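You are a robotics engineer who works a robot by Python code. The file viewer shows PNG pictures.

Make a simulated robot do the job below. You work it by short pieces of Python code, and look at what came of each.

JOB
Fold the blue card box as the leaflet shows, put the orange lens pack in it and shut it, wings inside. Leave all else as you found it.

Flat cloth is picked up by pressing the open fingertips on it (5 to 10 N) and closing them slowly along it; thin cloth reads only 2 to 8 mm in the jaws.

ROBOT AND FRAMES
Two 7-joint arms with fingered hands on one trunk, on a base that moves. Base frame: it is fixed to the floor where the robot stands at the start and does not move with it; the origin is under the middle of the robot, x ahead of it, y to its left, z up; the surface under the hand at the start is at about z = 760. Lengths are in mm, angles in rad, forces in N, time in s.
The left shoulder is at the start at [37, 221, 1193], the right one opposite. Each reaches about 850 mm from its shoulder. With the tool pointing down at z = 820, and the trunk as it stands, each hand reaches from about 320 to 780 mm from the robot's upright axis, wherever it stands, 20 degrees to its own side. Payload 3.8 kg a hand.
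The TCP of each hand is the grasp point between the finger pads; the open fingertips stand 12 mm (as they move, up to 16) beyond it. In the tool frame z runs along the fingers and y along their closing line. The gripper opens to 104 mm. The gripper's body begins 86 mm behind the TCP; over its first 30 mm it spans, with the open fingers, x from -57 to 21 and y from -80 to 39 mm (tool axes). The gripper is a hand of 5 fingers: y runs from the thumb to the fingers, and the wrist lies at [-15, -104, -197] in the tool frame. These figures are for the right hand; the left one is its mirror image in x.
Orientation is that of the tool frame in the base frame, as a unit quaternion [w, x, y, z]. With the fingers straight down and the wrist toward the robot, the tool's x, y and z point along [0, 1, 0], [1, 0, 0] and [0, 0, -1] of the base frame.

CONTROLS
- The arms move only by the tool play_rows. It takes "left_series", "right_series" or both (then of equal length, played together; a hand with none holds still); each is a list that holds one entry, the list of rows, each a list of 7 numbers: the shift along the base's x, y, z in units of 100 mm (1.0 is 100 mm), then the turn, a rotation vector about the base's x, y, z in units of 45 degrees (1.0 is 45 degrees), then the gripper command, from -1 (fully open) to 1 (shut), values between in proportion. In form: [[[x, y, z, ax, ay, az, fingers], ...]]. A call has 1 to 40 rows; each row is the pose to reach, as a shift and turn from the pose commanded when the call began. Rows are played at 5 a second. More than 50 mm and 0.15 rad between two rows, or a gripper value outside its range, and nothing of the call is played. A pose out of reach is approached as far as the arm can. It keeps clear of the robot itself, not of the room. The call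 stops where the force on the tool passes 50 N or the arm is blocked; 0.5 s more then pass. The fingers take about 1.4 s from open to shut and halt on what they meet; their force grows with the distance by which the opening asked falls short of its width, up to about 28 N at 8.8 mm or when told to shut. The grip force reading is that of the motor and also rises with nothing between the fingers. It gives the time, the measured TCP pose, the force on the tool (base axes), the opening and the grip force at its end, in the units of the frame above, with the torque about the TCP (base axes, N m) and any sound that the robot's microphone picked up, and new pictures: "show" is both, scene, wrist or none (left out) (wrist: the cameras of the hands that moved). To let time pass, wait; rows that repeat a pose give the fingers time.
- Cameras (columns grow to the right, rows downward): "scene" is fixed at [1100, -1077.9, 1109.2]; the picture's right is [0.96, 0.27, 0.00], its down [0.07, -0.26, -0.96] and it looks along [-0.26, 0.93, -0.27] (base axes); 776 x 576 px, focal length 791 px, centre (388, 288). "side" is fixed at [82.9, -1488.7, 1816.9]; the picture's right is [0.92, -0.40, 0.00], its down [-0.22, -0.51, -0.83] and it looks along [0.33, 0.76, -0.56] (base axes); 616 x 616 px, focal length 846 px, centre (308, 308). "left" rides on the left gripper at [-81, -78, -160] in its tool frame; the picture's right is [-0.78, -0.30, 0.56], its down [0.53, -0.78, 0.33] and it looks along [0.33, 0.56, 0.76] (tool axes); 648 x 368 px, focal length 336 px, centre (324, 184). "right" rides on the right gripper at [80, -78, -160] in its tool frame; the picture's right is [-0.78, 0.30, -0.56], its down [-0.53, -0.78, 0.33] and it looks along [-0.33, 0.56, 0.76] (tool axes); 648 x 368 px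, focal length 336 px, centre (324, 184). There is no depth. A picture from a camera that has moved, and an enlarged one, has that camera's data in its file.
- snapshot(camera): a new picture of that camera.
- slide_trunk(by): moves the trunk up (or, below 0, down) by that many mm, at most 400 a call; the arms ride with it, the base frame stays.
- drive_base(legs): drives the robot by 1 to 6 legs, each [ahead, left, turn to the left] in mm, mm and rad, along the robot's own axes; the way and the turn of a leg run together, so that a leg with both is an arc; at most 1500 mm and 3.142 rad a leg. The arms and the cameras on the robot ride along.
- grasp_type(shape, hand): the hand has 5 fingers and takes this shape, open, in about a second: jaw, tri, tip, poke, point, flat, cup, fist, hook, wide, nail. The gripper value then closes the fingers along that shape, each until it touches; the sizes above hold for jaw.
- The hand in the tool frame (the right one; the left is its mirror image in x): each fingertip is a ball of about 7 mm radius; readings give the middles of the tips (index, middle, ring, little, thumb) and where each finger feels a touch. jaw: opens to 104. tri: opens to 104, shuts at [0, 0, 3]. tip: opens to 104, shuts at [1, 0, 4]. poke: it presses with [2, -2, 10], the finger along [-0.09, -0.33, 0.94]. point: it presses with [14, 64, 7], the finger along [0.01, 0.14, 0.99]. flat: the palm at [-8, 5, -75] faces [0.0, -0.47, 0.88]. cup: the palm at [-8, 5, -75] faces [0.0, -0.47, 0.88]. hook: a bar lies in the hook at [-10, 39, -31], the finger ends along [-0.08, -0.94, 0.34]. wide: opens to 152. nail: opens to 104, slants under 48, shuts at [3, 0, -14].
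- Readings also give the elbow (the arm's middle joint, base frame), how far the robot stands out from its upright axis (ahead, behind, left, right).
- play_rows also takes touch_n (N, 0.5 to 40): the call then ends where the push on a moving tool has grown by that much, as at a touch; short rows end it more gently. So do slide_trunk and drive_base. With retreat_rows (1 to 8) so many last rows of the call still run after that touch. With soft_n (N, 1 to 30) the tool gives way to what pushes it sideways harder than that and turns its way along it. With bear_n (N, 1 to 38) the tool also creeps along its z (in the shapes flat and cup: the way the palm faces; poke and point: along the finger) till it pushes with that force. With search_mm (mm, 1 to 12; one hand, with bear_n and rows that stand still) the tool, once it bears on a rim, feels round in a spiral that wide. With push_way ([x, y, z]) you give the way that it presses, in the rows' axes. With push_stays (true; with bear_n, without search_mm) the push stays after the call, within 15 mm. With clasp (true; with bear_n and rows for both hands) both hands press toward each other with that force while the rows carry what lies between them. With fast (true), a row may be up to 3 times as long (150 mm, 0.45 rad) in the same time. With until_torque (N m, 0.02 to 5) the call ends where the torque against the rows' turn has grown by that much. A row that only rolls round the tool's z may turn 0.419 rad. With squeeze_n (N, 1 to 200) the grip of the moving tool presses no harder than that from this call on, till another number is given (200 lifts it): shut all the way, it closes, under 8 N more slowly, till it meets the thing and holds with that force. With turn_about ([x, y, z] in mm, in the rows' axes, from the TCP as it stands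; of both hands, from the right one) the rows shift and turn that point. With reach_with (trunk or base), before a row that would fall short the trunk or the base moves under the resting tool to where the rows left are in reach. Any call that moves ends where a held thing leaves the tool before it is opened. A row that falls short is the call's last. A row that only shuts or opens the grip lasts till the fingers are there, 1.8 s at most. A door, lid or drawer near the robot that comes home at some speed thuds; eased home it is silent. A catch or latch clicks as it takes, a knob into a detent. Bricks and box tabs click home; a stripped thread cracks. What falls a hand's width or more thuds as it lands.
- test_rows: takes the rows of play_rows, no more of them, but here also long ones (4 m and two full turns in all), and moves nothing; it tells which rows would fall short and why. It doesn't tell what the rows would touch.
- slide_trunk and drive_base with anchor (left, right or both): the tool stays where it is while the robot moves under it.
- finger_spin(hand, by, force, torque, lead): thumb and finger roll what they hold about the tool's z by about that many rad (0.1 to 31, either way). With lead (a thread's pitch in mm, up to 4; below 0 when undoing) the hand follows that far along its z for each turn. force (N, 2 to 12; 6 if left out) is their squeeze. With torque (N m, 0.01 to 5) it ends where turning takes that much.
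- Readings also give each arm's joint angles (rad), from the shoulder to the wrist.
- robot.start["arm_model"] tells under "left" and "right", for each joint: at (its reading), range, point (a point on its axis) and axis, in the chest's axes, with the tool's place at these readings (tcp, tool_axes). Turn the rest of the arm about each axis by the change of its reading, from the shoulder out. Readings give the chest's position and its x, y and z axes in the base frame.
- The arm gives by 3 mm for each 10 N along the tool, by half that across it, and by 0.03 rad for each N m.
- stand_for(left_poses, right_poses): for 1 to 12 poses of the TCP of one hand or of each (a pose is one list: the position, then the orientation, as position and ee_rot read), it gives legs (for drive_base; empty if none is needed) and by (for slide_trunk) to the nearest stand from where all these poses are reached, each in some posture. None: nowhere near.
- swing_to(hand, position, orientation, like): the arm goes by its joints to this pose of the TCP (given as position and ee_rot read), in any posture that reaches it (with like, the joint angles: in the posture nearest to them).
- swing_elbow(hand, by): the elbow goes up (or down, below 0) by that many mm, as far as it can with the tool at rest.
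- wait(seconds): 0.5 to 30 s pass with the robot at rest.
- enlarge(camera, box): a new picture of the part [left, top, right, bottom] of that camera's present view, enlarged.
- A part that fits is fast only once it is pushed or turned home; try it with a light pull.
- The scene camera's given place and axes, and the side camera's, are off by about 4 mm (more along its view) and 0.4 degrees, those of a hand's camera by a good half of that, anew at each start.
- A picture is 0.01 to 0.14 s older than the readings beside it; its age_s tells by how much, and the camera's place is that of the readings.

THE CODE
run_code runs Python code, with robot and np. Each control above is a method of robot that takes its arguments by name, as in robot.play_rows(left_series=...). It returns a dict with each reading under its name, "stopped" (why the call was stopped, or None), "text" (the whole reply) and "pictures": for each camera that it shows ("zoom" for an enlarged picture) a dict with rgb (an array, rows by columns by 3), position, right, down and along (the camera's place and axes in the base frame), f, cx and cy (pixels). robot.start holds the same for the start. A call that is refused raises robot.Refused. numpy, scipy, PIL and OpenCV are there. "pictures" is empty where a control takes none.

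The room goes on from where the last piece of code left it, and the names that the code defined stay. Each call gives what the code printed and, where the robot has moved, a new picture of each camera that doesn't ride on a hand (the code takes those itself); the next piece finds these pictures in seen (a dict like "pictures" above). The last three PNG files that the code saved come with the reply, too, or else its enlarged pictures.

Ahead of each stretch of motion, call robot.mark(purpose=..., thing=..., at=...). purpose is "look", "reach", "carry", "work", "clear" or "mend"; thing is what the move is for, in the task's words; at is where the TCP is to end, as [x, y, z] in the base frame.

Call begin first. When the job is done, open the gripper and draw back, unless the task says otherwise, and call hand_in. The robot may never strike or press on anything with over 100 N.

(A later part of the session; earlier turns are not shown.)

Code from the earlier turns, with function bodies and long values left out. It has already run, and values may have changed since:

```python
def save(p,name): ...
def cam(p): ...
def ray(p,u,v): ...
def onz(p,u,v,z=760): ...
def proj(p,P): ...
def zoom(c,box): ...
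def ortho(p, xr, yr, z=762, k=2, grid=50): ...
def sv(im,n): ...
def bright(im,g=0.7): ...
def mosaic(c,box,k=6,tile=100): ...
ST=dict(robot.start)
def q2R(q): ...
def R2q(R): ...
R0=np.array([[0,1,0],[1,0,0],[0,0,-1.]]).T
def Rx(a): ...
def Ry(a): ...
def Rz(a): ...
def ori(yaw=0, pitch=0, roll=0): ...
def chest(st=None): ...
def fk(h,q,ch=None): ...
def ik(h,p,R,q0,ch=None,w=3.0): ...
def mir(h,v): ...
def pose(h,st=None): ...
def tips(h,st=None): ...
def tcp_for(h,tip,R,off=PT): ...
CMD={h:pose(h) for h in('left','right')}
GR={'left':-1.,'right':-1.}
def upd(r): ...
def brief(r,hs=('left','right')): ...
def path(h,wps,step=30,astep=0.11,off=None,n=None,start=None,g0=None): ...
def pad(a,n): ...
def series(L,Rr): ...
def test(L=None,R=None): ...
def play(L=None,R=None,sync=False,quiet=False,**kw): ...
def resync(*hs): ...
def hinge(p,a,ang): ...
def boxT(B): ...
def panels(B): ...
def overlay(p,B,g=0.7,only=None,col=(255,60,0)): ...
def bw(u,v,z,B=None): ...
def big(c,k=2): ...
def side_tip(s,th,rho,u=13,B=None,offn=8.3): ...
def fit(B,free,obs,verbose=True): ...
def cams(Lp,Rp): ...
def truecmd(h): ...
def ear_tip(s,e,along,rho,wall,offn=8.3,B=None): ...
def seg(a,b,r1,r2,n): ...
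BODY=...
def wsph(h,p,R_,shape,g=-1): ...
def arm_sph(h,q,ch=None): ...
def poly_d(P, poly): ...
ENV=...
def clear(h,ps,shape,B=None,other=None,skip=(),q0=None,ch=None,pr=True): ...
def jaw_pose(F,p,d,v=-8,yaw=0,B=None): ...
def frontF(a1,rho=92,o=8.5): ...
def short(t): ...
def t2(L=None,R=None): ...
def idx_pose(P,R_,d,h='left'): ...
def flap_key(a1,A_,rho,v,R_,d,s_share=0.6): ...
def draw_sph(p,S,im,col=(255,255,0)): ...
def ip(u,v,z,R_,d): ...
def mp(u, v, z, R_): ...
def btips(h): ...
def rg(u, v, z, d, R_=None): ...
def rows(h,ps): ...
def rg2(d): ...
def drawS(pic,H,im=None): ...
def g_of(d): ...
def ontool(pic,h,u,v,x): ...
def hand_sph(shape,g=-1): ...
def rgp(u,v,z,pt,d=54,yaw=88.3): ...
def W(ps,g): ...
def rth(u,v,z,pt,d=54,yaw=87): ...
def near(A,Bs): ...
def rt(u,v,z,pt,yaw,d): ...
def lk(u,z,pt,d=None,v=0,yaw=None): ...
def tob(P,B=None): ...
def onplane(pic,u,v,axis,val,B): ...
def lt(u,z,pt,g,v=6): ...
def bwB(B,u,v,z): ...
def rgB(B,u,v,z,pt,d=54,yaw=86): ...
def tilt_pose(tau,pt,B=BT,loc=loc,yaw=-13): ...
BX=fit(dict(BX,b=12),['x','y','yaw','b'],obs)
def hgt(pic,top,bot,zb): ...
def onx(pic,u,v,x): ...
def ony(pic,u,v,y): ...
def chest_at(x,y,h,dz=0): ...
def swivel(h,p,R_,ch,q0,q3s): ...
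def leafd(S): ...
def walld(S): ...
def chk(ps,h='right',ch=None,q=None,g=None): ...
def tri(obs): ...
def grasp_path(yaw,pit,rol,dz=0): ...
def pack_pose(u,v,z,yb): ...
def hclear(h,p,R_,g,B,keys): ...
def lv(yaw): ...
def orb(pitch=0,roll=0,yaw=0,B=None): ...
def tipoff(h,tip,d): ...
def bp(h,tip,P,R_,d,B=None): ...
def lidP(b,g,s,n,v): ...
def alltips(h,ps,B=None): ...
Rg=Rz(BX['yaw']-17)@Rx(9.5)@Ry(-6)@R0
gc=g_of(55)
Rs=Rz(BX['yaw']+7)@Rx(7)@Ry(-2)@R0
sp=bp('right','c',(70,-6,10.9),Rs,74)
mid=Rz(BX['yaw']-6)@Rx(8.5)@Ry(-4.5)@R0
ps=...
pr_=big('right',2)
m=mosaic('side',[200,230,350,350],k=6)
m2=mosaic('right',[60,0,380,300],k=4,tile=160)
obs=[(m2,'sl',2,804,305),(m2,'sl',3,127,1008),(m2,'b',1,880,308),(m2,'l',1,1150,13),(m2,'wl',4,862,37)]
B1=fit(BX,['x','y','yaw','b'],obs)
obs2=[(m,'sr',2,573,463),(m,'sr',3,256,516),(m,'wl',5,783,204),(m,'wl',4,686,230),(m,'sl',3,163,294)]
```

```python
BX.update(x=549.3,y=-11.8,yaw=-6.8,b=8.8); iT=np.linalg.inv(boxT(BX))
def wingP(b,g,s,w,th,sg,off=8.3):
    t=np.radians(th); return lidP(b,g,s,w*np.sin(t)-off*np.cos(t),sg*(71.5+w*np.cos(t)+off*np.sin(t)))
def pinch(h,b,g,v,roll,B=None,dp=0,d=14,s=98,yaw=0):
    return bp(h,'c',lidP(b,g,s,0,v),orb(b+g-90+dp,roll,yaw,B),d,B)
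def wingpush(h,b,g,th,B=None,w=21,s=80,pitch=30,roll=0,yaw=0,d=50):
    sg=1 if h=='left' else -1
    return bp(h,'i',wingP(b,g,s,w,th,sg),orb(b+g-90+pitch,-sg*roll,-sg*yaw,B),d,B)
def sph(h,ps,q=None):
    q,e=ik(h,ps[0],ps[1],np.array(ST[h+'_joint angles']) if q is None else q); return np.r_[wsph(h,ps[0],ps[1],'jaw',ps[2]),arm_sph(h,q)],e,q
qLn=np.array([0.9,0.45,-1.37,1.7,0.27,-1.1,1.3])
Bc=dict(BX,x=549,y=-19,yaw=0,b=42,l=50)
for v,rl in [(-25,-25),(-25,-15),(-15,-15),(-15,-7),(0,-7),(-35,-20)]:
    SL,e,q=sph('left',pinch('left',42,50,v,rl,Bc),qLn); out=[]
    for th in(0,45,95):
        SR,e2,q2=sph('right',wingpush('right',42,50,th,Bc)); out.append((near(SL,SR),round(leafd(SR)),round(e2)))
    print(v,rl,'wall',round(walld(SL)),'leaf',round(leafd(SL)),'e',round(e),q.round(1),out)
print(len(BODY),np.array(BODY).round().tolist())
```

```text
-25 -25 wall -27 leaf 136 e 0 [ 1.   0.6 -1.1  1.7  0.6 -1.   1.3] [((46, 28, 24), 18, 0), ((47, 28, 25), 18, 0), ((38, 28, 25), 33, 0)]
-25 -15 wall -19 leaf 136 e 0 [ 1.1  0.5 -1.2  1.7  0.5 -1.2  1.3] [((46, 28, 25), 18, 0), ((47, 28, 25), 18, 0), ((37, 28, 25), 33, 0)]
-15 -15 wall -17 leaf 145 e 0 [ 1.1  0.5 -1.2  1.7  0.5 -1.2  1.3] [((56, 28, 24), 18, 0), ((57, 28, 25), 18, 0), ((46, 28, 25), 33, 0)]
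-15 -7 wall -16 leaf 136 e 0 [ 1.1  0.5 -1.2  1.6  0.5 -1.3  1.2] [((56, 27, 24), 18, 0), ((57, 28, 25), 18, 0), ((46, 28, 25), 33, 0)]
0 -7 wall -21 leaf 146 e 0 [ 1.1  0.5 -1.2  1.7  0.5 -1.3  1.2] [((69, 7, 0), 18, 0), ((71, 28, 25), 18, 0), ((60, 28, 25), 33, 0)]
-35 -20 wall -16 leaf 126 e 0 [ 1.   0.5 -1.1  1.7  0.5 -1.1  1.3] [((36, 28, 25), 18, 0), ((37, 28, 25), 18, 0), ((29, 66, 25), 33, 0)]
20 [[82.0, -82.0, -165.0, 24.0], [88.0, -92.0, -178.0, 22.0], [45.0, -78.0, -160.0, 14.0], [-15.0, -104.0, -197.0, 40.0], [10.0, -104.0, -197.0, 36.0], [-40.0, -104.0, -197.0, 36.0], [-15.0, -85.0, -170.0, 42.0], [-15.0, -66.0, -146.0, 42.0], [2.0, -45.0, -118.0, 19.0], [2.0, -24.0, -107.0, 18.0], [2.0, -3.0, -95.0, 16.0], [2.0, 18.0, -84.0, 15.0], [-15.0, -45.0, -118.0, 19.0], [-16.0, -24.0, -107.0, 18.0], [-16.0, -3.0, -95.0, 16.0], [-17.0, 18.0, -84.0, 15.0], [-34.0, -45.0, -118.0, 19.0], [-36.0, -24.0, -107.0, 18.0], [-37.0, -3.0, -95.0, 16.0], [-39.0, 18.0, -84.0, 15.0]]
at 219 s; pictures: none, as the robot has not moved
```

```python
hook0=bp('left','m',(288,-5,13),orb(-8,-7,0),80)
keys={'hook':hook0,'up':pinch('left',90,0,-15,-7),'rest':pinch('left',42,50,-15,-7,Bc),'wing0':wingpush('left',42,50,0,Bc),'low':pinch('left',50,100,-15,-7,Bc)}
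for k,ps in keys.items():
    print(k,ps[0].round())
    for q,e in swivel('left',ps[0],ps[1],None,qLn,[-1.5,-1.2,-0.9,-0.6,-0.3,0]):
        A_=arm_sph('left',q); print('   ',q.round(2),'e',round(e),'elb',fk('left',q)[2][3].round(),'wall',round(walld(A_)))
print(ENV['wallside'],ENV['wallfront'])
```

```text
hook [795. -57. 785.]
    [ 1.3  0.  -1.5  0.5  1.1 -0.8  0.7] e 0 elb [ 458.  160. 1090.] wall 3
    [ 1.2 -0.  -1.2  0.5  0.8 -0.9  0.7] e 0 elb [ 451.  157. 1075.] wall 9
    [ 1.1 -0.1 -0.9  0.5  0.6 -0.9  0.6] e 0 elb [ 443.  149. 1062.] wall 17
    [ 1.1 -0.1 -0.6  0.5  0.3 -1.   0.5] e 0 elb [ 435.  138. 1053.] wall 27
    [ 1.  -0.2 -0.3  0.5  0.1 -1.   0.4] e 0 elb [ 427.  123. 1048.] wall 39
    [ 1.  -0.3  0.   0.5 -0.2 -1.   0.3] e 0 elb [ 421.  107. 1049.] wall 52
up [667. -41. 912.]
    [ 1.4  0.6 -1.5  1.8  0.7 -1.2  1.3] e 0 elb [ 455.  319. 1123.] wall -20
    [ 1.1  0.5 -1.2  1.8  0.6 -1.4  1.2] e 0 elb [ 436.  309. 1064.] wall -10
    [ 0.9  0.4 -0.9  1.8  0.4 -1.5  1. ] e 0 elb [ 406.  279. 1006.] wall 9
    [ 0.6  0.1 -0.6  1.8  0.1 -1.6  0.7] e 0 elb [362. 219. 956.] wall 43
    [ 0.5 -0.3 -0.3  1.8 -0.2 -1.5  0.3] e 0 elb [305. 121. 941.] wall 92
    [ 0.5 -0.4  0.   1.7 -0.1 -1.5  0. ] e 45 elb [313.  89. 959.] wall 61
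rest [702. -34. 896.]
    [ 1.4  0.5 -1.5  1.6  0.7 -1.2  1.4] e 0 elb [ 457.  305. 1113.] wall -26
    [ 1.1  0.5 -1.2  1.6  0.5 -1.3  1.2] e 0 elb [ 437.  295. 1058.] wall -17
    [ 0.9  0.3 -0.9  1.6  0.3 -1.4  1. ] e 0 elb [ 408.  267. 1004.] wall 4
    [ 0.7  0.1 -0.6  1.6  0.1 -1.5  0.8] e 0 elb [368. 212. 960.] wall 37
    [ 0.5 -0.2 -0.3  1.6 -0.3 -1.4  0.4] e 0 elb [320. 128. 945.] wall 85
    [ 0.5 -0.4  0.   1.6 -0.2 -1.4  0.1] e 37 elb [320.  88. 964.] wall 69
wing0 [688.  80. 865.]
    [ 1.   0.8 -1.5  2.  -0.3 -1.2  1.7] e 0 elb [ 381.  393. 1060.] wall 26
    [ 0.7  0.8 -1.2  2.  -0.3 -1.2  1.5] e 0 elb [ 350.  388. 1018.] wall 30
    [ 0.5  0.7 -0.9  2.  -0.4 -1.1  1.3] e 0 elb [312. 368. 975.] wall 35
    [ 0.2  0.5 -0.6  2.  -0.5 -1.   1. ] e 0 elb [261. 322. 929.] wall 44
    [ 0.   0.1 -0.3  2.  -0.5 -0.8  0.6] e 0 elb [201. 222. 900.] wall 48
    [-0.  -0.4  0.   2.  -0.2 -0.6 -0.1] e 11 elb [174. 102. 923.] wall 33
low [613. -34. 850.]
    [ 0.6  0.5 -1.5  1.7 -1.2 -1.4  1.9] e 0 elb [337. 313. 959.] wall 126
    [ 0.3  0.4 -1.2  1.7 -1.4 -1.2  1.8] e 0 elb [279. 306. 929.] wall 148
    [ 0.1  0.3 -0.9  1.7 -1.6 -0.9  1.8] e 0 elb [214. 277. 908.] wall 168
    [-0.1  0.1 -0.6  1.7 -2.  -0.6  1.9] e 0 elb [145. 217. 903.] wall 179
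    [-0.3 -0.3 -0.3  1.7 -2.9 -0.3  2.5] e 3 elb [ 94. 118. 933.] wall 178
    [-0.3 -0.4  0.   1.6 -0.8  0.6  0.5] e 58 elb [114. 108. 931.] wall 110
[(526, 164, 300), (1200, 110, 300), (1200, 110, 1600), (526, 164, 1600)] [(526, 164, 300), (575, 760, 300), (575, 760, 1600), (526, 164, 1600)]
at 219 s; pictures: none, as the robot has not moved
```

```python
qRn=np.array(ST['right_joint angles'])
def sphs(h,ps,q3=-1.3):
    q,e=ik(h,ps[0],ps[1],qLn); q,e=swivel(h,ps[0],ps[1],None,q,[q3])[0]
    return np.r_[wsph(h,ps[0],ps[1],'jaw',ps[2]),arm_sph(h,q)],e,q
print('S4')
for v,rl,pt in [(15,7,30),(15,7,40),(20,15,35),(0,7,35)]:
    SR,e,q=sphs('right',pinch('right',42,50,v,rl,Bc)); out=[]
    for th in(0,45,95):
        SL,e2,q2=sphs('left',wingpush('left',42,50,th,Bc,pitch=pt)); out.append((near(SL,SR),round(walld(SL[:-16])),round(walld(SL[-16:])),round(e2)))
    print(v,rl,pt,'leaf',round(leafd(SR)),'e',round(e),q.round(1),out)
print('S5')
for b,g,v,rl,dp,pt in [(42,50,-15,-7,30,0),(42,50,-15,-15,25,0),(42,50,-15,-20,25,25),(42,50,-15,-7,25,55),(52,58,-15,-7,10,-20),(52,58,-15,-20,5,10),(52,58,-15,-20,0,30),(52,58,-15,-10,0,35)]:
    SL,e,q=sphs('left',pinch('left',b,g,v,rl,Bc,dp=dp)); out=[]
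    for th in(0,45,95):
        SR,e2,q2=sphs('right',wingpush('right',b,g,th,Bc,pitch=pt)); out.append((near(SL,SR),round(leafd(SR)),round(e2)))
    print(b,g,v,rl,dp,pt,'wall',round(walld(SL)),'e',round(e),q.round(1),out)
for v in(-20,0,15):
    hk=bp('right','m',(288,v,12),orb(-6,7,0),80); S,e,q=sphs('right',hk); print(v,hk[0].round(),round(e),q.round(2),round(leafd(S)),alltips('right',hk).tolist())
```

```text
S4
15 7 30 leaf 122 e 0 [ 1.2  0.3 -1.3  1.5  0.6 -1.2  1.1] [((56, 24, 27), 18, 28, 0), ((57, 25, 28), 20, 42, 0), ((46, 25, 28), 35, 58, 0)]
15 7 40 leaf 122 e 0 [ 1.2  0.3 -1.3  1.5  0.6 -1.2  1.1] [((56, 25, 28), 19, 41, 0), ((57, 25, 28), 20, 55, 0), ((47, 22, 62), 36, 71, 0)]
20 15 35 leaf 113 e 0 [ 1.2  0.4 -1.3  1.5  0.6 -1.1  1.2] [((51, 25, 28), 18, 35, 0), ((52, 25, 28), 20, 49, 0), ((43, 25, 28), 35, 65, 0)]
0 7 35 leaf 107 e 0 [ 1.2  0.4 -1.3  1.5  0.6 -1.2  1.1] [((71, 24, 27), 18, 35, 0), ((72, 25, 28), 20, 49, 0), ((61, 25, 28), 35, 65, 0)]
S5
42 50 -15 -7 30 0 wall 36 e 0 [ 0.9  0.5 -1.3  1.8 -0.3 -1.2  1.5] [((8, 7, 0), 18, 0), ((2, 7, 0), 19, 0), ((-10, 0, 7), 32, 0)]
42 50 -15 -15 25 0 wall 18 e 0 [ 0.9  0.6 -1.3  1.9 -0.1 -1.1  1.6] [((11, 0, 4), 18, 0), ((2, 2, 0), 19, 0), ((-8, 0, 6), 32, 0)]
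42 50 -15 -20 25 25 wall 16 e 0 [ 0.9  0.7 -1.3  1.9 -0.1 -1.   1.7] [((0, 2, 0), 18, 0), ((6, 0, 0), 19, 0), ((1, 4, 1), 33, 0)]
42 50 -15 -7 25 55 wall 27 e 0 [ 1.   0.5 -1.3  1.8 -0.1 -1.2  1.5] [((56, 28, 25), 18, 0), ((58, 28, 25), 18, 0), ((47, 61, 22), 33, 0)]
52 58 -15 -7 10 -20 wall 57 e 0 [ 0.9  0.5 -1.3  1.9 -0.3 -1.3  1.5] [((14, 7, 0), 18, 0), ((3, 7, 0), 18, 0), ((-10, 7, 0), 33, 0)]
52 58 -15 -20 5 10 wall 39 e 0 [ 0.9  0.7 -1.3  2.  -0.1 -1.1  1.7] [((11, 2, 0), 18, 0), ((19, 4, 1), 19, 0), ((17, 4, 1), 34, 0)]
52 58 -15 -20 0 30 wall 29 e 0 [ 1.   0.7 -1.3  2.   0.  -1.1  1.6] [((56, 28, 24), 18, 0), ((57, 28, 25), 19, 0), ((47, 28, 25), 35, 0)]
52 58 -15 -10 0 35 wall 34 e 0 [ 1.   0.6 -1.3  1.9  0.  -1.3  1.5] [((56, 28, 25), 18, 0), ((57, 28, 25), 19, 0), ((47, 28, 25), 35, 0)]
-20 [795. -51. 783.] 0 [ 1.2 -0.1 -1.3  0.5  0.8 -0.8  0.8] 50 [[288.2, -3.1, 13.6], [288.0, -20.0, 12.0], [289.1, -37.3, 13.3], [208.7, -9.2, 22.7]]
0 [798. -31. 783.] 0 [ 1.3 -0.2 -1.3  0.2  0.9 -0.8  0.7] 70 [[288.2, 16.9, 13.6], [288.0, 0.0, 12.0], [289.1, -17.3, 13.3], [208.7, 10.8, 22.7]]
15 [799. -16. 783.] 4 [ 1.3 -0.3 -1.3  0.2  0.9 -0.7  0.7] 85 [[288.2, 31.9, 13.6], [288.0, 15.0, 12.0], [289.1, -2.3, 13.3], [208.7, 25.8, 22.7]]
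at 219 s; pictures: none, as the robot has not moved
```

```python
pR,RR=CMD['right']; g74=g_of(74); g80=g_of(80)
Rhk=orb(-6,7,0)
hk0=bp('right','m',(295,-14,12),Rhk,80)
relR=[(pR+[0,0,1],RR,g_of(68)),(pR+[0,0,3],RR,g74)]
trR=path('right',[(pR+[3,0,26],RR,g74),(bwB(BX,120,-6,62),orb(0,7,4),g80),(bwB(BX,225,-4,66),Rhk,g80),(hk0[0]+[0,0,38],Rhk,g80)],step=17,start=(relR[-1][0],RR),g0=g74)
psR=relR+trR
Rho=orb(12,-3,0)
ho=bp('left','i',(68,8,25.5),Rho,92)
psL=path('left',[((395,300,830),None,GR['left']),((410,190,885),ori(-14,4,-2),g_of(60)),((490,50,885),ori(-9,10,-3),g_of(92)),(ho[0]+[0,0,52],Rho,g_of(92))],step=26,n=len(psR)+3)
print(len(psR),len(psL),alltips('left',ho))
SR=clear('right',psR,'jaw',BX); SL=clear('left',psL,'jaw',BX,other=SR)
chk(psL[::3]+psL[-1:],'left')
t2(L=psL,R=psR)
hd=[(ho[0]+[0,0,z],Rho,g_of(92)) for z in (40,25,10,0)]; _=clear('left',hd,'jaw',BX,q0=qLn)
```

```text
15 18 [[ 68.    8.   25.5]
 [ 68.1  25.   25.1]
 [ 68.5  42.2  27.9]
 [-22.2  14.1   7.5]]
right {'desk': (5, 0), 'b_base': (2, 0), 'b_el': (25, 1), 'b_sr': (23, 0), 'b_er': (13, 1), 'b_f': (11, 1), 'b_s': (4, 1), 'b_i': (4, 1), 'b_b': (9, 1), 'b_l': (20, 14)} q [1.25, -0.07, -1.17, 0.56, 0.72, -0.94, 0.76] elb [ 418.5 -203.6 1086.3]
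left {'wallside': (28, 10), 'wallfront': (28, 10), 'b_el': (24, 17), 'b_f': (16, 17), 'b_s': (16, 17), 'b_i': (22, 17), 'ikerr': (-72, 7)} q [0.56, 0.63, -1.1, 2.12, -0.07, -1.35, 1.22] elb [328.2 352.1 973.8]
0 [396. 323. 802.] leaf 504 wall 84 bot 686 e 0 q [ 0.4  2.  -1.4  2.4 -0.6 -0.4  2. ] elb [ 192.  495. 1284.]
1 [397. 269. 854.] leaf 464 wall 79 bot 642 e 32 q [ 0.4  2.1 -1.3  2.5 -0.5 -0.3  2. ] elb [ 188.  489. 1300.]
2 [408. 198. 885.] leaf 403 wall 61 bot 581 e 69 q [ 0.1  2.  -0.8  2.5 -0.  -0.3  1.8] elb [ 239.  490. 1286.]
3 [435. 126. 885.] leaf 329 wall 31 bot 511 e 63 q [ 0.5  1.2 -1.   2.5  0.4 -1.2  1.2] elb [ 281.  470. 1079.]
4 [479.  61. 885.] leaf 253 wall 53 bot 433 e 14 q [ 0.5  0.9 -1.1  2.5  0.  -1.5  1.3] elb [ 305.  417. 1015.]
5 [531.  19. 866.] leaf 194 wall 85 bot 366 e 0 q [ 0.6  0.7 -1.1  2.3 -0.  -1.5  1.3] elb [326. 381. 993.]
6 [573.  -0. 834.] leaf 165 wall 93 bot 324 e 0 q [ 0.6  0.6 -1.1  2.1 -0.1 -1.4  1.3] elb [337. 356. 982.]
left hand would fall short: row 2, 3, 4, 5, 6, 7, 8, 9, 10, 11, 12, 13, 14, 15, 16, 17, 18 (row 2: joint 4 at its end (1 is at the shoulder); short by 4.0 mm and 0.0 rad; another posture of the arm re
left {'desk': (5, 3), 'b_base': (15, 3), 'b_sl': (10, 3), 'b_el': (15, 1), 'b_er': (31, 3), 'b_f': (14, 3), 'b_s': (14, 0), 'b_i': (20, 0)} q [0.78, 0.68, -1.43, 2.0, -0.08, -1.26, 1.5] elb [ 363.3  358.8 1005.5]
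at 219 s; pictures: scene, side
```

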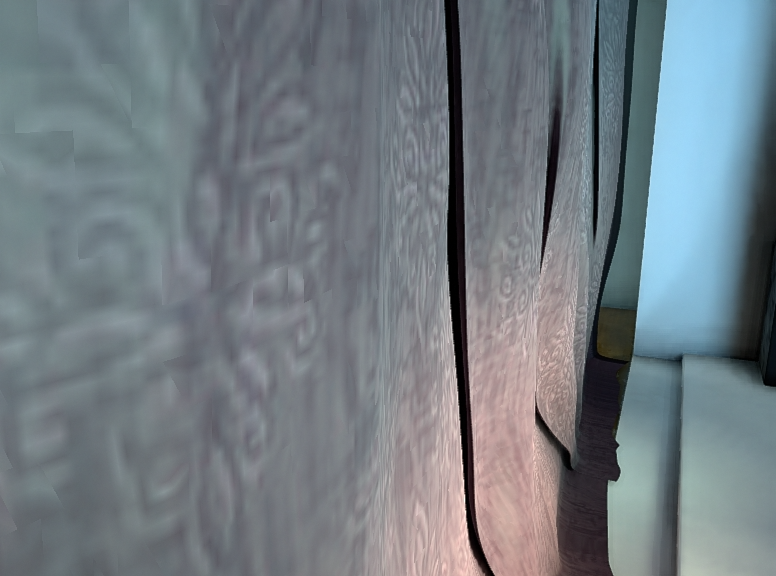

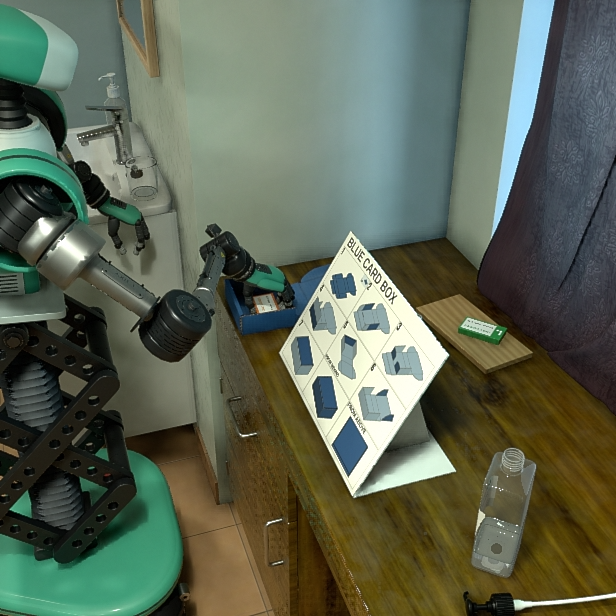

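```python
psL=path('left',[((405,255,775),ori(-17,4,0),GR['left']),((412,150,780),ori(-15,10,0),GR['left']),((435,55,805),ori(-11,14,-2),GR['left']),((490,8,838),ori(-8,13,-3),g_of(70)),(ho[0]+[-6,0,56],Rho,g_of(92))],step=26,n=len(psR)+4)
SL=clear('left',psL,'jaw',BX,other=SR)
chk(psL[::2]+psL[-1:],'left')
t2(L=psL,R=psR)
```

```text
left {'b_el': (29, 16), 'b_f': (23, 18), 'b_s': (21, 16), 'b_i': (21, 16)} q [0.66, 0.67, -1.2, 2.15, -0.04, -1.38, 1.3] elb [345.  360.  990.8]
0 [400. 313. 777.] leaf 491 wall 80 bot 676 e 0 q [ 0.4  1.9 -1.5  2.4 -0.6 -0.4  2. ] elb [ 202.  503. 1252.]
1 [404. 267. 775.] leaf 447 wall 74 bot 638 e 0 q [ 0.4  1.8 -1.5  2.4 -0.5 -0.6  1.8] elb [ 213.  507. 1220.]
2 [407. 220. 776.] leaf 403 wall 70 bot 601 e 0 q [ 0.4  1.6 -1.5  2.5 -0.5 -0.8  1.8] elb [ 225.  506. 1179.]
3 [410. 173. 778.] leaf 361 wall 65 bot 566 e 0 q [ 0.4  1.4 -1.5  2.5 -0.5 -1.   1.7] elb [ 238.  498. 1132.]
4 [415. 127. 783.] leaf 320 wall 62 bot 531 e 0 q [ 0.4  1.3 -1.5  2.5 -0.5 -1.1  1.6] elb [ 251.  480. 1082.]
5 [425.  80. 795.] leaf 280 wall 69 bot 495 e 0 q [ 0.4  1.1 -1.4  2.5 -0.5 -1.3  1.5] elb [ 266.  450. 1035.]
6 [442.  43. 812.] leaf 243 wall 85 bot 457 e 0 q [ 0.4  0.9 -1.4  2.4 -0.4 -1.4  1.5] elb [ 284.  419. 1004.]
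7 [477.  13. 835.] leaf 206 wall 100 bot 409 e 0 q [ 0.5  0.8 -1.3  2.4 -0.3 -1.5  1.4] elb [310. 386. 987.]
8 [517.   3. 838.] leaf 180 wall 103 bot 369 e 0 q [ 0.6  0.7 -1.3  2.3 -0.1 -1.5  1.4] elb [328. 371. 987.]
9 [567.  -0. 838.] leaf 166 wall 94 bot 328 e 0 q [ 0.7  0.7 -1.2  2.1 -0.  -1.4  1.3] elb [346. 360. 992.]
10 [567.  -0. 838.] leaf 166 wall 94 bot 328 e 0 q [ 0.7  0.7 -1.2  2.1 -0.  -1.4  1.3] elb [346. 360. 992.]
every row is in reach
at 219 s; pictures: scene, side
```

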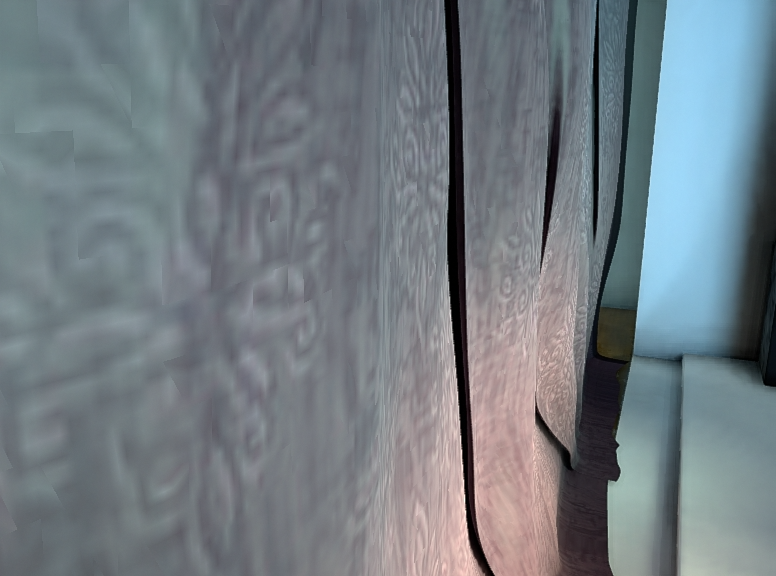

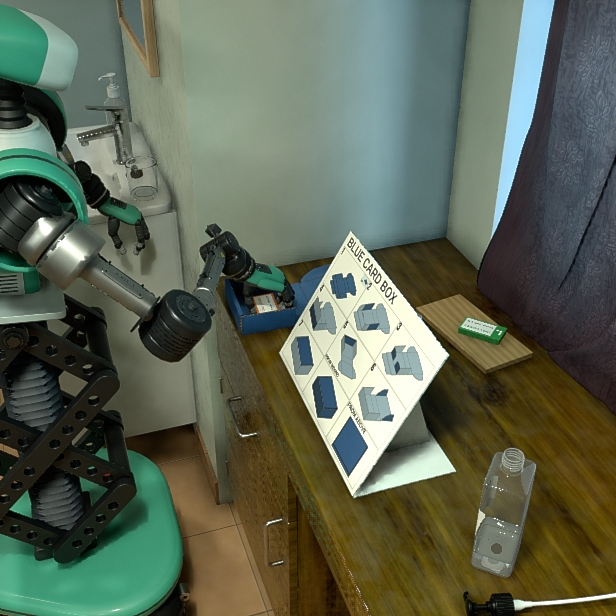

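```python
psR=[(pR+[0,0,0.5],RR,g_of(68)),(pR+[0,0,1.5],RR,g74),(pR+[0.5,0,4],RR,g74)]+trR
robot.mark(purpose='reach',thing="lid's free edge (right hand), pack in the box to hold it down (left hand)",at=[float(x) for x in hk0[0].round()])
r=play(L=psL,R=psR)
print(ST['left_joint angles'],ST['right_joint angles'],ST['chest position'])
pr_=big('right',2); sv(overlay(pr_,BX,only=['base','sl','sr','f','i','b','l','wl','wr']),'r.png')
pl_=big('left',2); sv(overlay(pl_,BX,only=['base','sl','sr','f','i','b','l','wl','wr']),'l.png')
```

```text
t 223.0 stopped: None
  left tcp [566.5, -2.1, 837.5] F [0.0, -0.4, -0.9] T [-0.04, -0.01, -0.01] w 77.5 gf 0.0 elb [341.4, 355.9, 982.9] idx [611.4 -13.8 843.4] th [521.9   3.5 825.3]
  right tcp [802.0, -44.3, 821.8] F [-0.4, -0.2, 0.7] T [-0.02, -0.01, -0.01] w 65.4 gf 0.0 elb [418.1, -207.1, 1087.4] idx [842.2 -42.6 814.8] th [761.8 -39.  823.2]
  | left joints allow a turn about the tool's z of: [4.538, -1.396]
  | right joints allow a turn about the tool's z of: [0.175, -0.524]
  | stops so far: 1
[0.634, 0.653, -1.176, 2.149, -0.045, -1.379, 1.279] [1.26, -0.059, -1.215, 0.572, 0.764, -0.935, 0.773] [128.3, -1.1, 1195.3]
at 223 s; pictures: scene, side, r.png, l.png
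```

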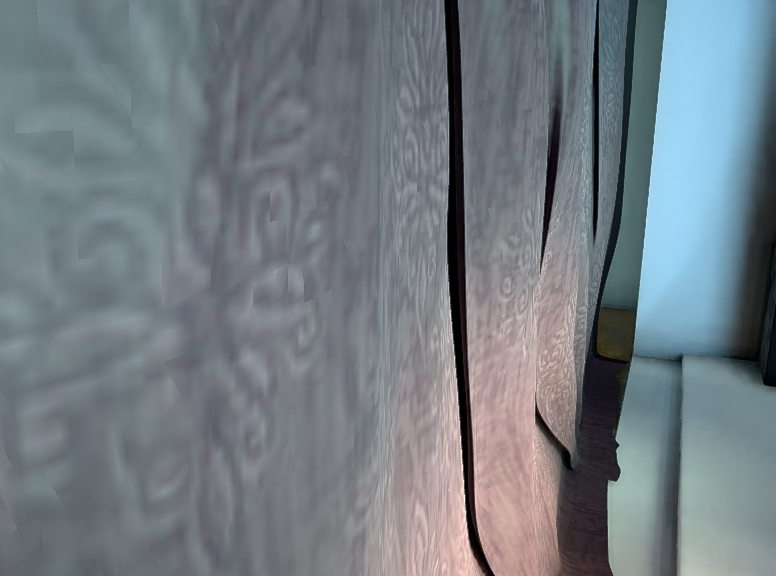

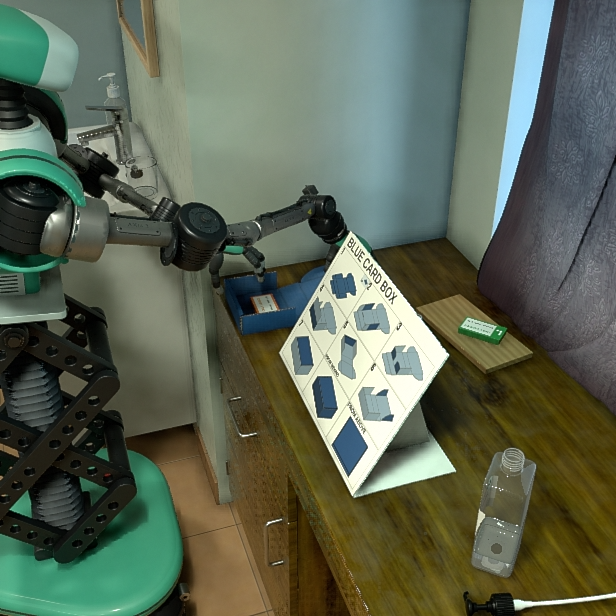

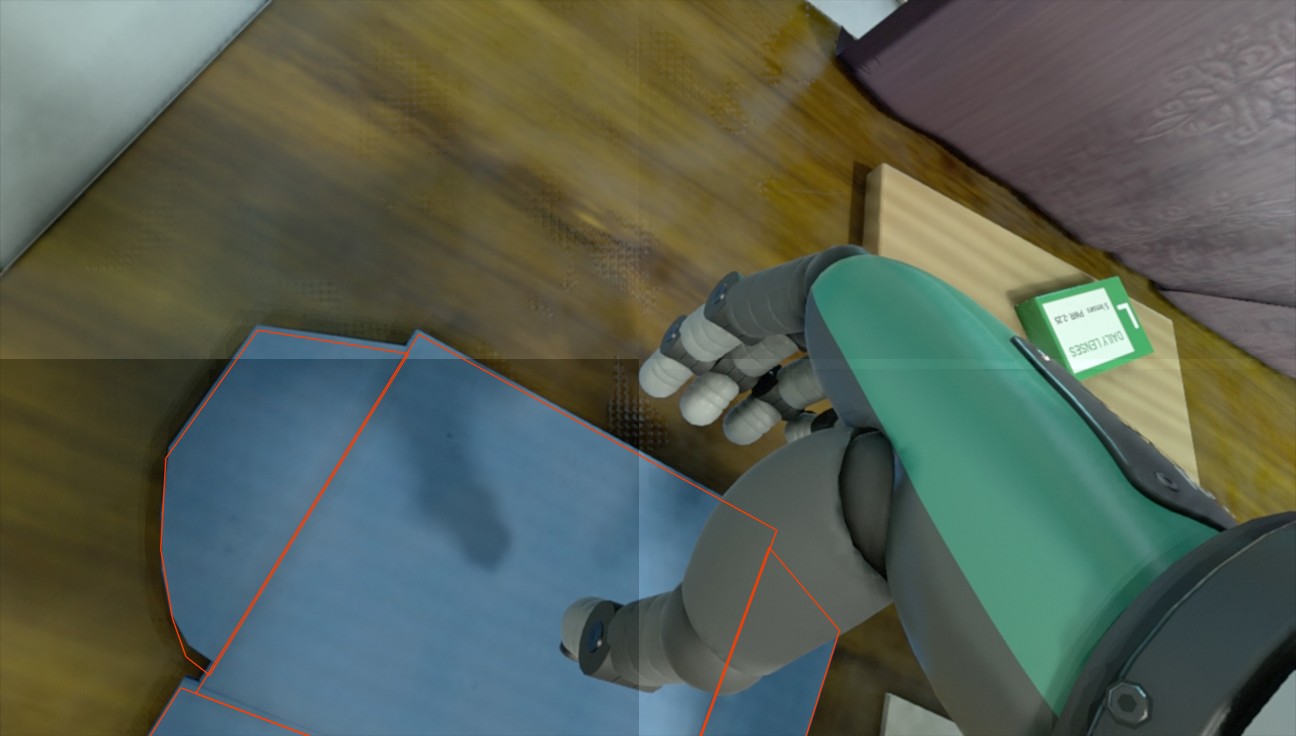

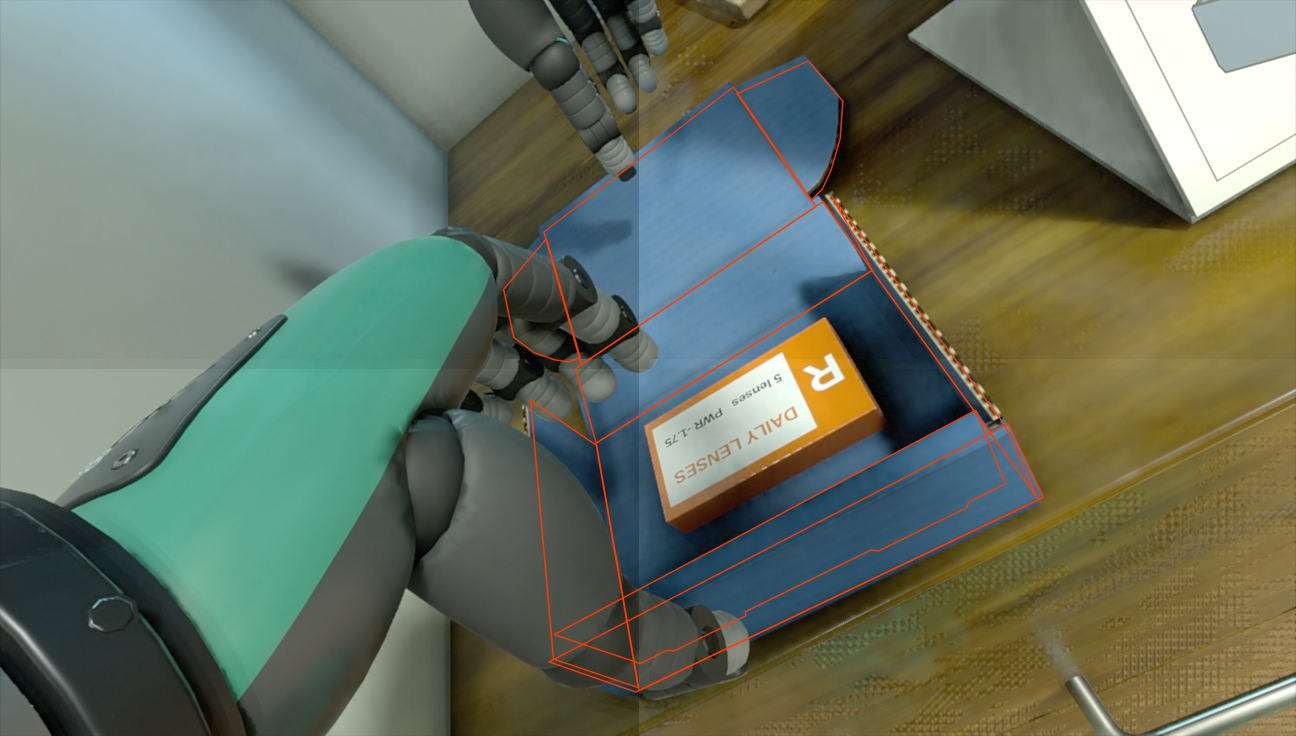

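```python
from scipy.optimize import brentq
print(np.array(ST['right_fingertips']))
def dense_f(d):
    S=[];dd=d/2
    for x,z,ex in((6,4,0),(-11,4,3),(-27.5,0,1)):
        dl=float(np.interp(dd,[7,29,34.5,59],[15,11,8.5,0]))+ex
        t=np.array((x,dd,z));dip=np.array((x,dd+dl,z-12.5));m=np.array((x,47+0.35*(dd-29)+ex,z-35))
        S+=seg(m,dip,9.5,8.3,12)+seg(dip,t,8.3,7.3,10)
    return np.array(S)
def hookpose(phi,pitch,ze,v,d=80,roll=7,gam=0,over=0):
    R_=orb(pitch,roll,0); E=bwB(BX,*lidP(phi,gam,113,0,v)); Lp=panels(dict(BX,b=phi,l=gam))['l']; F=dense_f(d)
    def P(y): return E-R_@np.array([0,y,ze])
    def f(y): return (poly_d(P(y)+F[:,:3]@R_.T,Lp)-F[:,3]-1.3).min()
    ys=np.arange(5,45,1.); k=next(i for i,y in enumerate(ys) if f(y)<0)
    y=brentq(f,ys[k-1],ys[k]); return (P(y+over),R_,g_of(d)),y
HP=[]
for phi,pt,ze,v in [(8.8,-7,-9,-3),(13,-7,-10,-3),(20,-6,-11,-2),(30,-4,-12,0),(42,-2,-13,3),(54,1,-15,6),(66,4,-17,9),(78,8,-19,12),(90,12,-20,14)]:
    ps,y=hookpose(phi,pt,ze,v); HP.append(ps); B_=dict(BX,b=phi)
    th=alltips('right',ps); 
    print(phi,round(y,1),tob(ps[0]),th[1],'thumb',th[3],'thumb gap',round(float(poly_d(bwB(BX,*th[3])[None],panels(B_)['l'])[0]-8.6),1))
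```

```text
[[  6.1  40.2   3.6]
 [-10.9  40.2   4.2]
 [-28.   40.6   0.5]
 [-43.1  43.4 -13. ]
 [  0.1 -40.5   2.9]]
8.8 36.0 [243.3  -1.9  20.3] [282.4 -12.4  10.6] thumb [203.3  -1.6  22.7] thumb gap 1.1
13 36.4 [240.5  -1.8  31. ] [279.6 -12.3  21.4] thumb [200.5  -1.5  33.4] thumb gap 5.8
20 36.9 [234.4  -0.7  48.4] [273.7 -11.2  39.4] thumb [194.3  -0.4  50.1] thumb gap 13.1
30 37.3 [222.3   1.5  71.7] [261.8  -9.   64.1] thumb [182.2   1.8  72. ] thumb gap 22.7
42 37.4 [202.5   4.6  96.8] [242.3  -5.9  90.6] thumb [162.5   4.9  95.7] thumb gap 34.1
54 37.7 [177.8   7.8 115.5] [217.9  -2.7 111.4] thumb [137.8   8.1 112.3] thumb gap 43.0
66 38.0 [149.2  11.1 128.5] [189.4   0.6 126.5] thumb [109.5  11.4 123.2] thumb gap 51.1
78 38.2 [118.5  14.3 134.5] [158.7   3.8 135.3] thumb [ 79.2  14.6 126.4] thumb gap 57.6
90 36.1 [ 88.8  16.4 135.1] [128.9   5.9 138.7] thumb [ 50.2  16.7 124.3] thumb gap 61.2
at 223 s; pictures: none, as the robot has not moved
```

```python
h0_=HP[0]; du=Rz(BX['yaw'])[:,0]
psR=path('right',[(h0_[0]+du*10+[0,0,14],h0_[1],g80),(h0_[0]+du*8+[0,0,2],h0_[1],g80),(h0_[0]+du*4+[0,0,0.5],h0_[1],g80)],step=9)
psL=path('left',[(ho[0]+[-2,0,30],Rho,g_of(92)),(ho[0]+[0,0,6],Rho,g_of(92))],step=10)+[(ho[0]+[0,0,z],Rho,g_of(92)) for z in (3,0.5,-2,-4)]
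_=clear('right',psR,'jaw',BX); _=clear('left',psL,'jaw',BX); t2(L=psL,R=psR)
r=play(L=psL,R=psR,touch_n=7)
print(btips('left').round(1),btips('right').round(1))
pr_=big('right',2); sv(overlay(pr_,BX,only=['b','l','wl','wr']),'r.png')
pl_=big('left',2); sv(overlay(pl_,BX,only=['base','sl','sr','f','i','b','l','wl','wr']),'l.png')
```

```text
right {'desk': (5, 4), 'b_b': (33, 4), 'b_l': (-1, 4), 'b_wr': (21, 4)} q [1.23, -0.14, -1.21, 0.4, 0.78, -0.84, 0.72] elb [ 414.4 -182.1 1081. ]
left {'desk': (2, 9), 'b_base': (12, 9), 'b_sl': (9, 9), 'b_el': (15, 5), 'b_er': (31, 9), 'b_f': (14, 9), 'b_s': (17, 1), 'b_i': (20, 5)} q [0.58, 0.64, -1.22, 2.0, -0.14, -1.24, 1.35] elb [329.9 353.  974.1]
every row is in reach
t 226.3 stopped: None
  left tcp [574.5, -2.0, 778.7] F [-0.6, -0.9, 2.6] T [0.0, -0.11, 0.0] w 78.2 gf 0.0 elb [331.8, 354.0, 974.7] idx [619.4 -13.6 784.7] th [529.9   3.5 766.5]
  right tcp [794.4, -42.6, 782.5] F [-0.6, 0.4, -0.1] T [-0.02, -0.02, 0.0] w 65.4 gf 0.1 elb [416.3, -183.0, 1082.1] idx [834.4 -40.8 774.6] th [754.2 -37.4 784.8]
  | left_touch: [-, [16.8, 45.5, 11.5], -, -, -]
  | left joints allow a turn about the tool's z of: [1.222, -1.571]
  | right joints allow a turn about the tool's z of: [0.0, -0.349]
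  | stops so far: 1
[[ 69.8   6.5  22.7]
 [ 70.3  23.   21.9]
 [ 69.7  41.2  25.5]
 [ 64.7  55.4  36.7]
 [-21.1  12.9   4.5]] [[286.5   5.   12.6]
 [286.2 -11.8  10. ]
 [286.8 -29.2  11.5]
 [291.1 -45.9  22.6]
 [206.5  -1.2  22.8]]
at 226 s; pictures: scene, side, r.png, l.png
```

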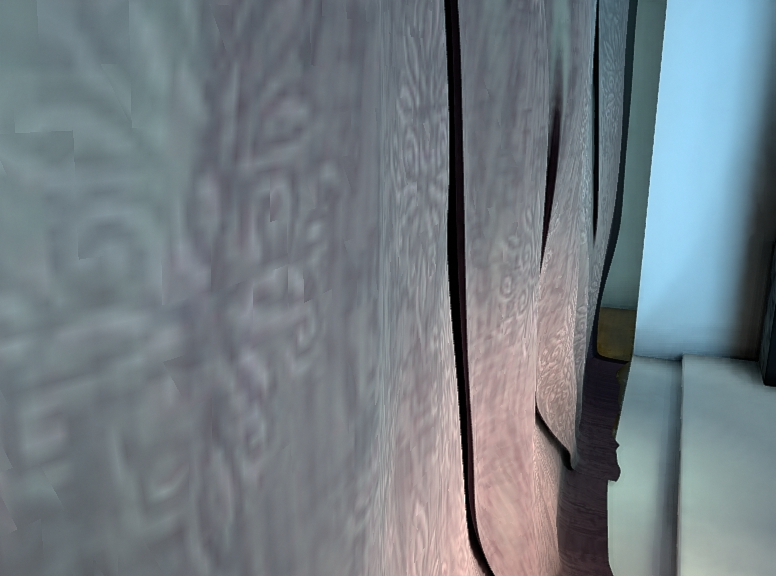

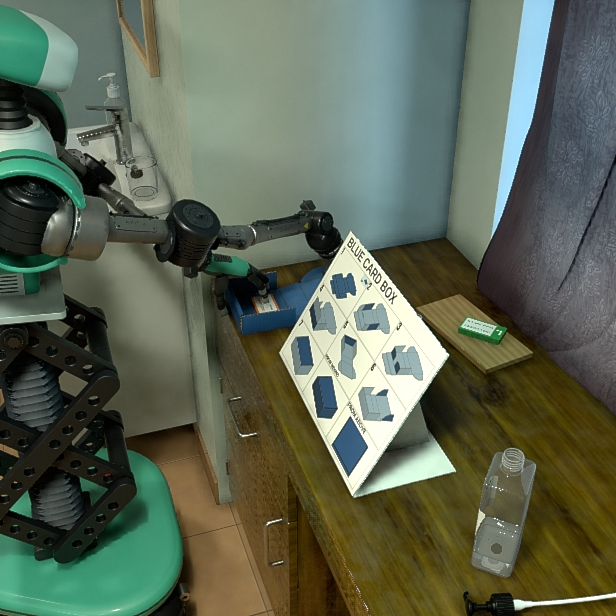

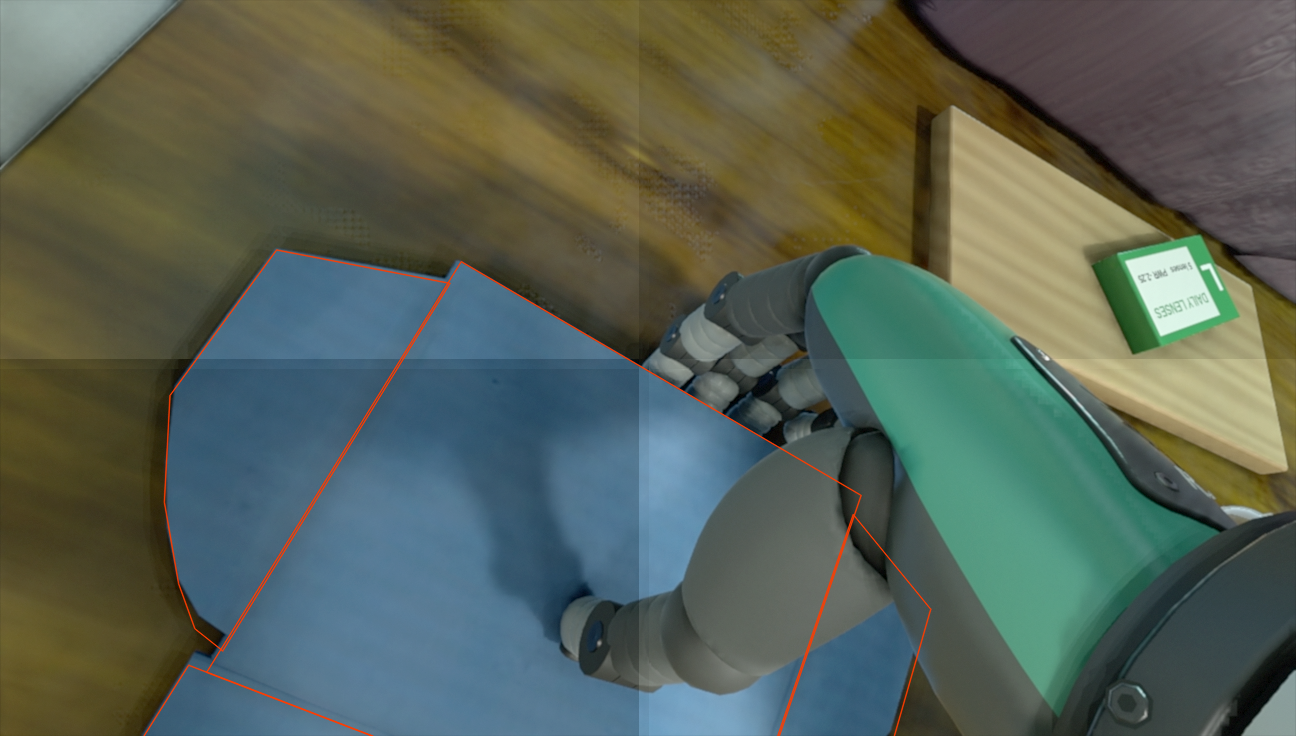

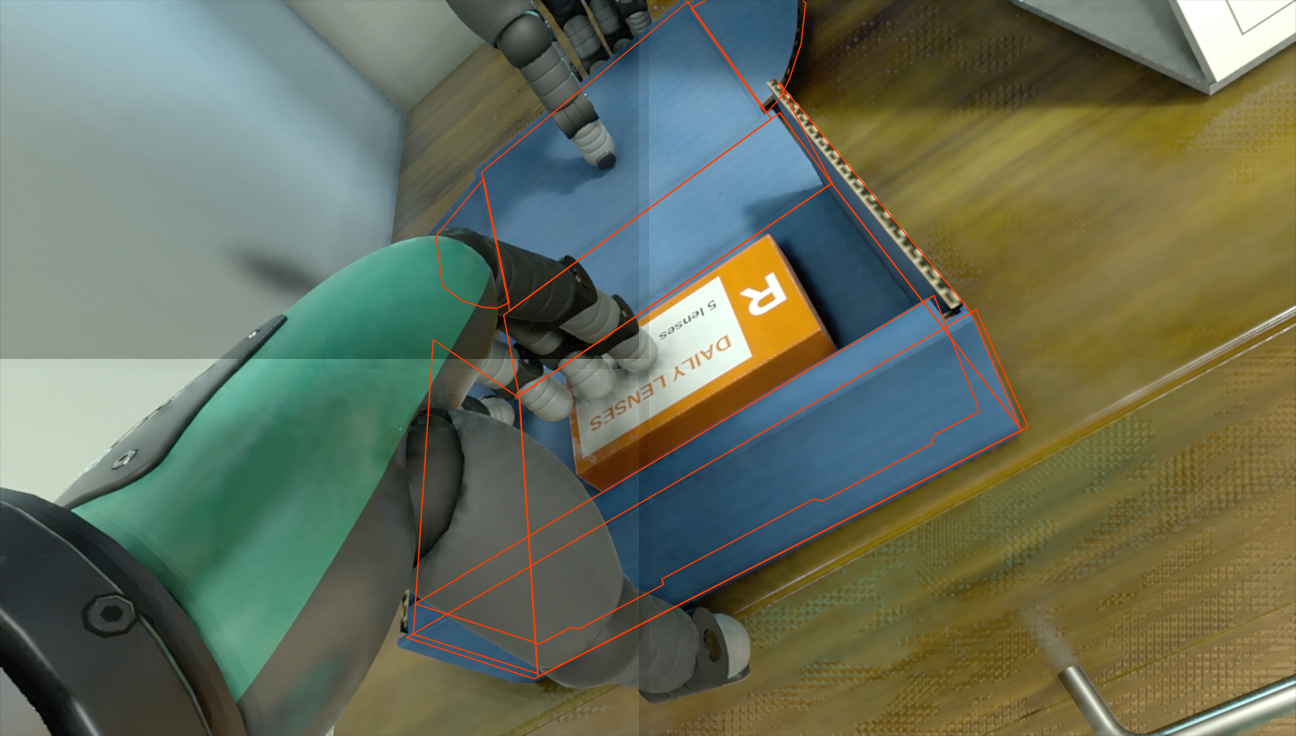

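```python
Rho2=orb(10.5,-1,0)
ho2=bp('left','m',(68.5,24.5,21.1-4.2),Rho2,92)
HP=[]
for phi,pt,ze,v,ov in [(8.8,-7,-9,-3,1.5),(13,-7,-10,-3,2),(20,-6,-11,-2,2),(30,-4,-12,0,1.5),(42,-2,-13,3,1),(54,1,-15,6,0.5),(66,4,-17,9,0),(78,8,-19,12,0),(88,12,-20,14,0)]:
    HP.append(hookpose(phi,pt,ze,v,over=ov)[0])
psL=path('left',[ho2],n=2)
psR=[CMD['right']+(g80,),(HP[0][0]+du*3,HP[0][1],g80),HP[0]]+path('right',HP[1:5],step=8,start=HP[0][:2])
print(len(psR)); t2(L=psL,R=psR)
robot.mark(purpose='work',thing="swing up the box's back wall and lid",at=[float(x) for x in HP[-1][0].round()])
r=play(L=psL,R=psR)
print(btips('left').round(1),btips('right').round(1))
B_=dict(BX,b=42)
pl_=big('left',2); sv(overlay(pl_,B_,only=['base','sl','sr','f','i','b','l','wl','wr']),'l.png')
m=mosaic('side',[200,170,380,350],k=5); sv(overlay(m,B_,only=['sl','sr','f','wl','l','wr']),'s.png')
```

```text
14
every row is in reach
  ! left off by [ 0.6 -2.7  6.1]
t 229.6 stopped: None
  left tcp [573.9, -3.7, 780.2] F [-0.6, 0.0, 8.7] T [0.05, -0.39, 0.03] w 78.5 gf 0.0 elb [334.1, 346.0, 971.9] idx [619.  -14.9 785.3] th [529.1   1.6 768.6]
  right tcp [750.0, -30.9, 859.9] F [2.3, -1.5, 2.5] T [-0.07, -0.01, 0.05] w 65.0 gf 0.1 elb [413.1, -289.0, 1094.4] idx [790.6 -29.2 855.8] th [709.8 -25.7 858.3]
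  | left_touch: [-, [12.7, 47.6, 11.6], -, -, -]
  | right_touch: [-, -, -, [-43.0, 33.4, -18.2], -]
  | left joints allow a turn about the tool's z of: [2.793, -1.571]
  | right joints allow a turn about the tool's z of: [0.873, -1.396]
  | stops so far: 1
[[ 69.6   5.2  23.3]
 [ 69.8  21.7  23.2]
 [ 69.   39.8  27.4]
 [ 63.9  53.5  39.3]
 [-21.6  10.9   6.6]] [[241.6  11.3  93.8]
 [241.6  -5.5  91.2]
 [242.  -22.9  92.7]
 [241.1 -37.5 103.3]
 [161.    5.2  96.3]]
at 230 s; pictures: scene, side, l.png, s.png
```

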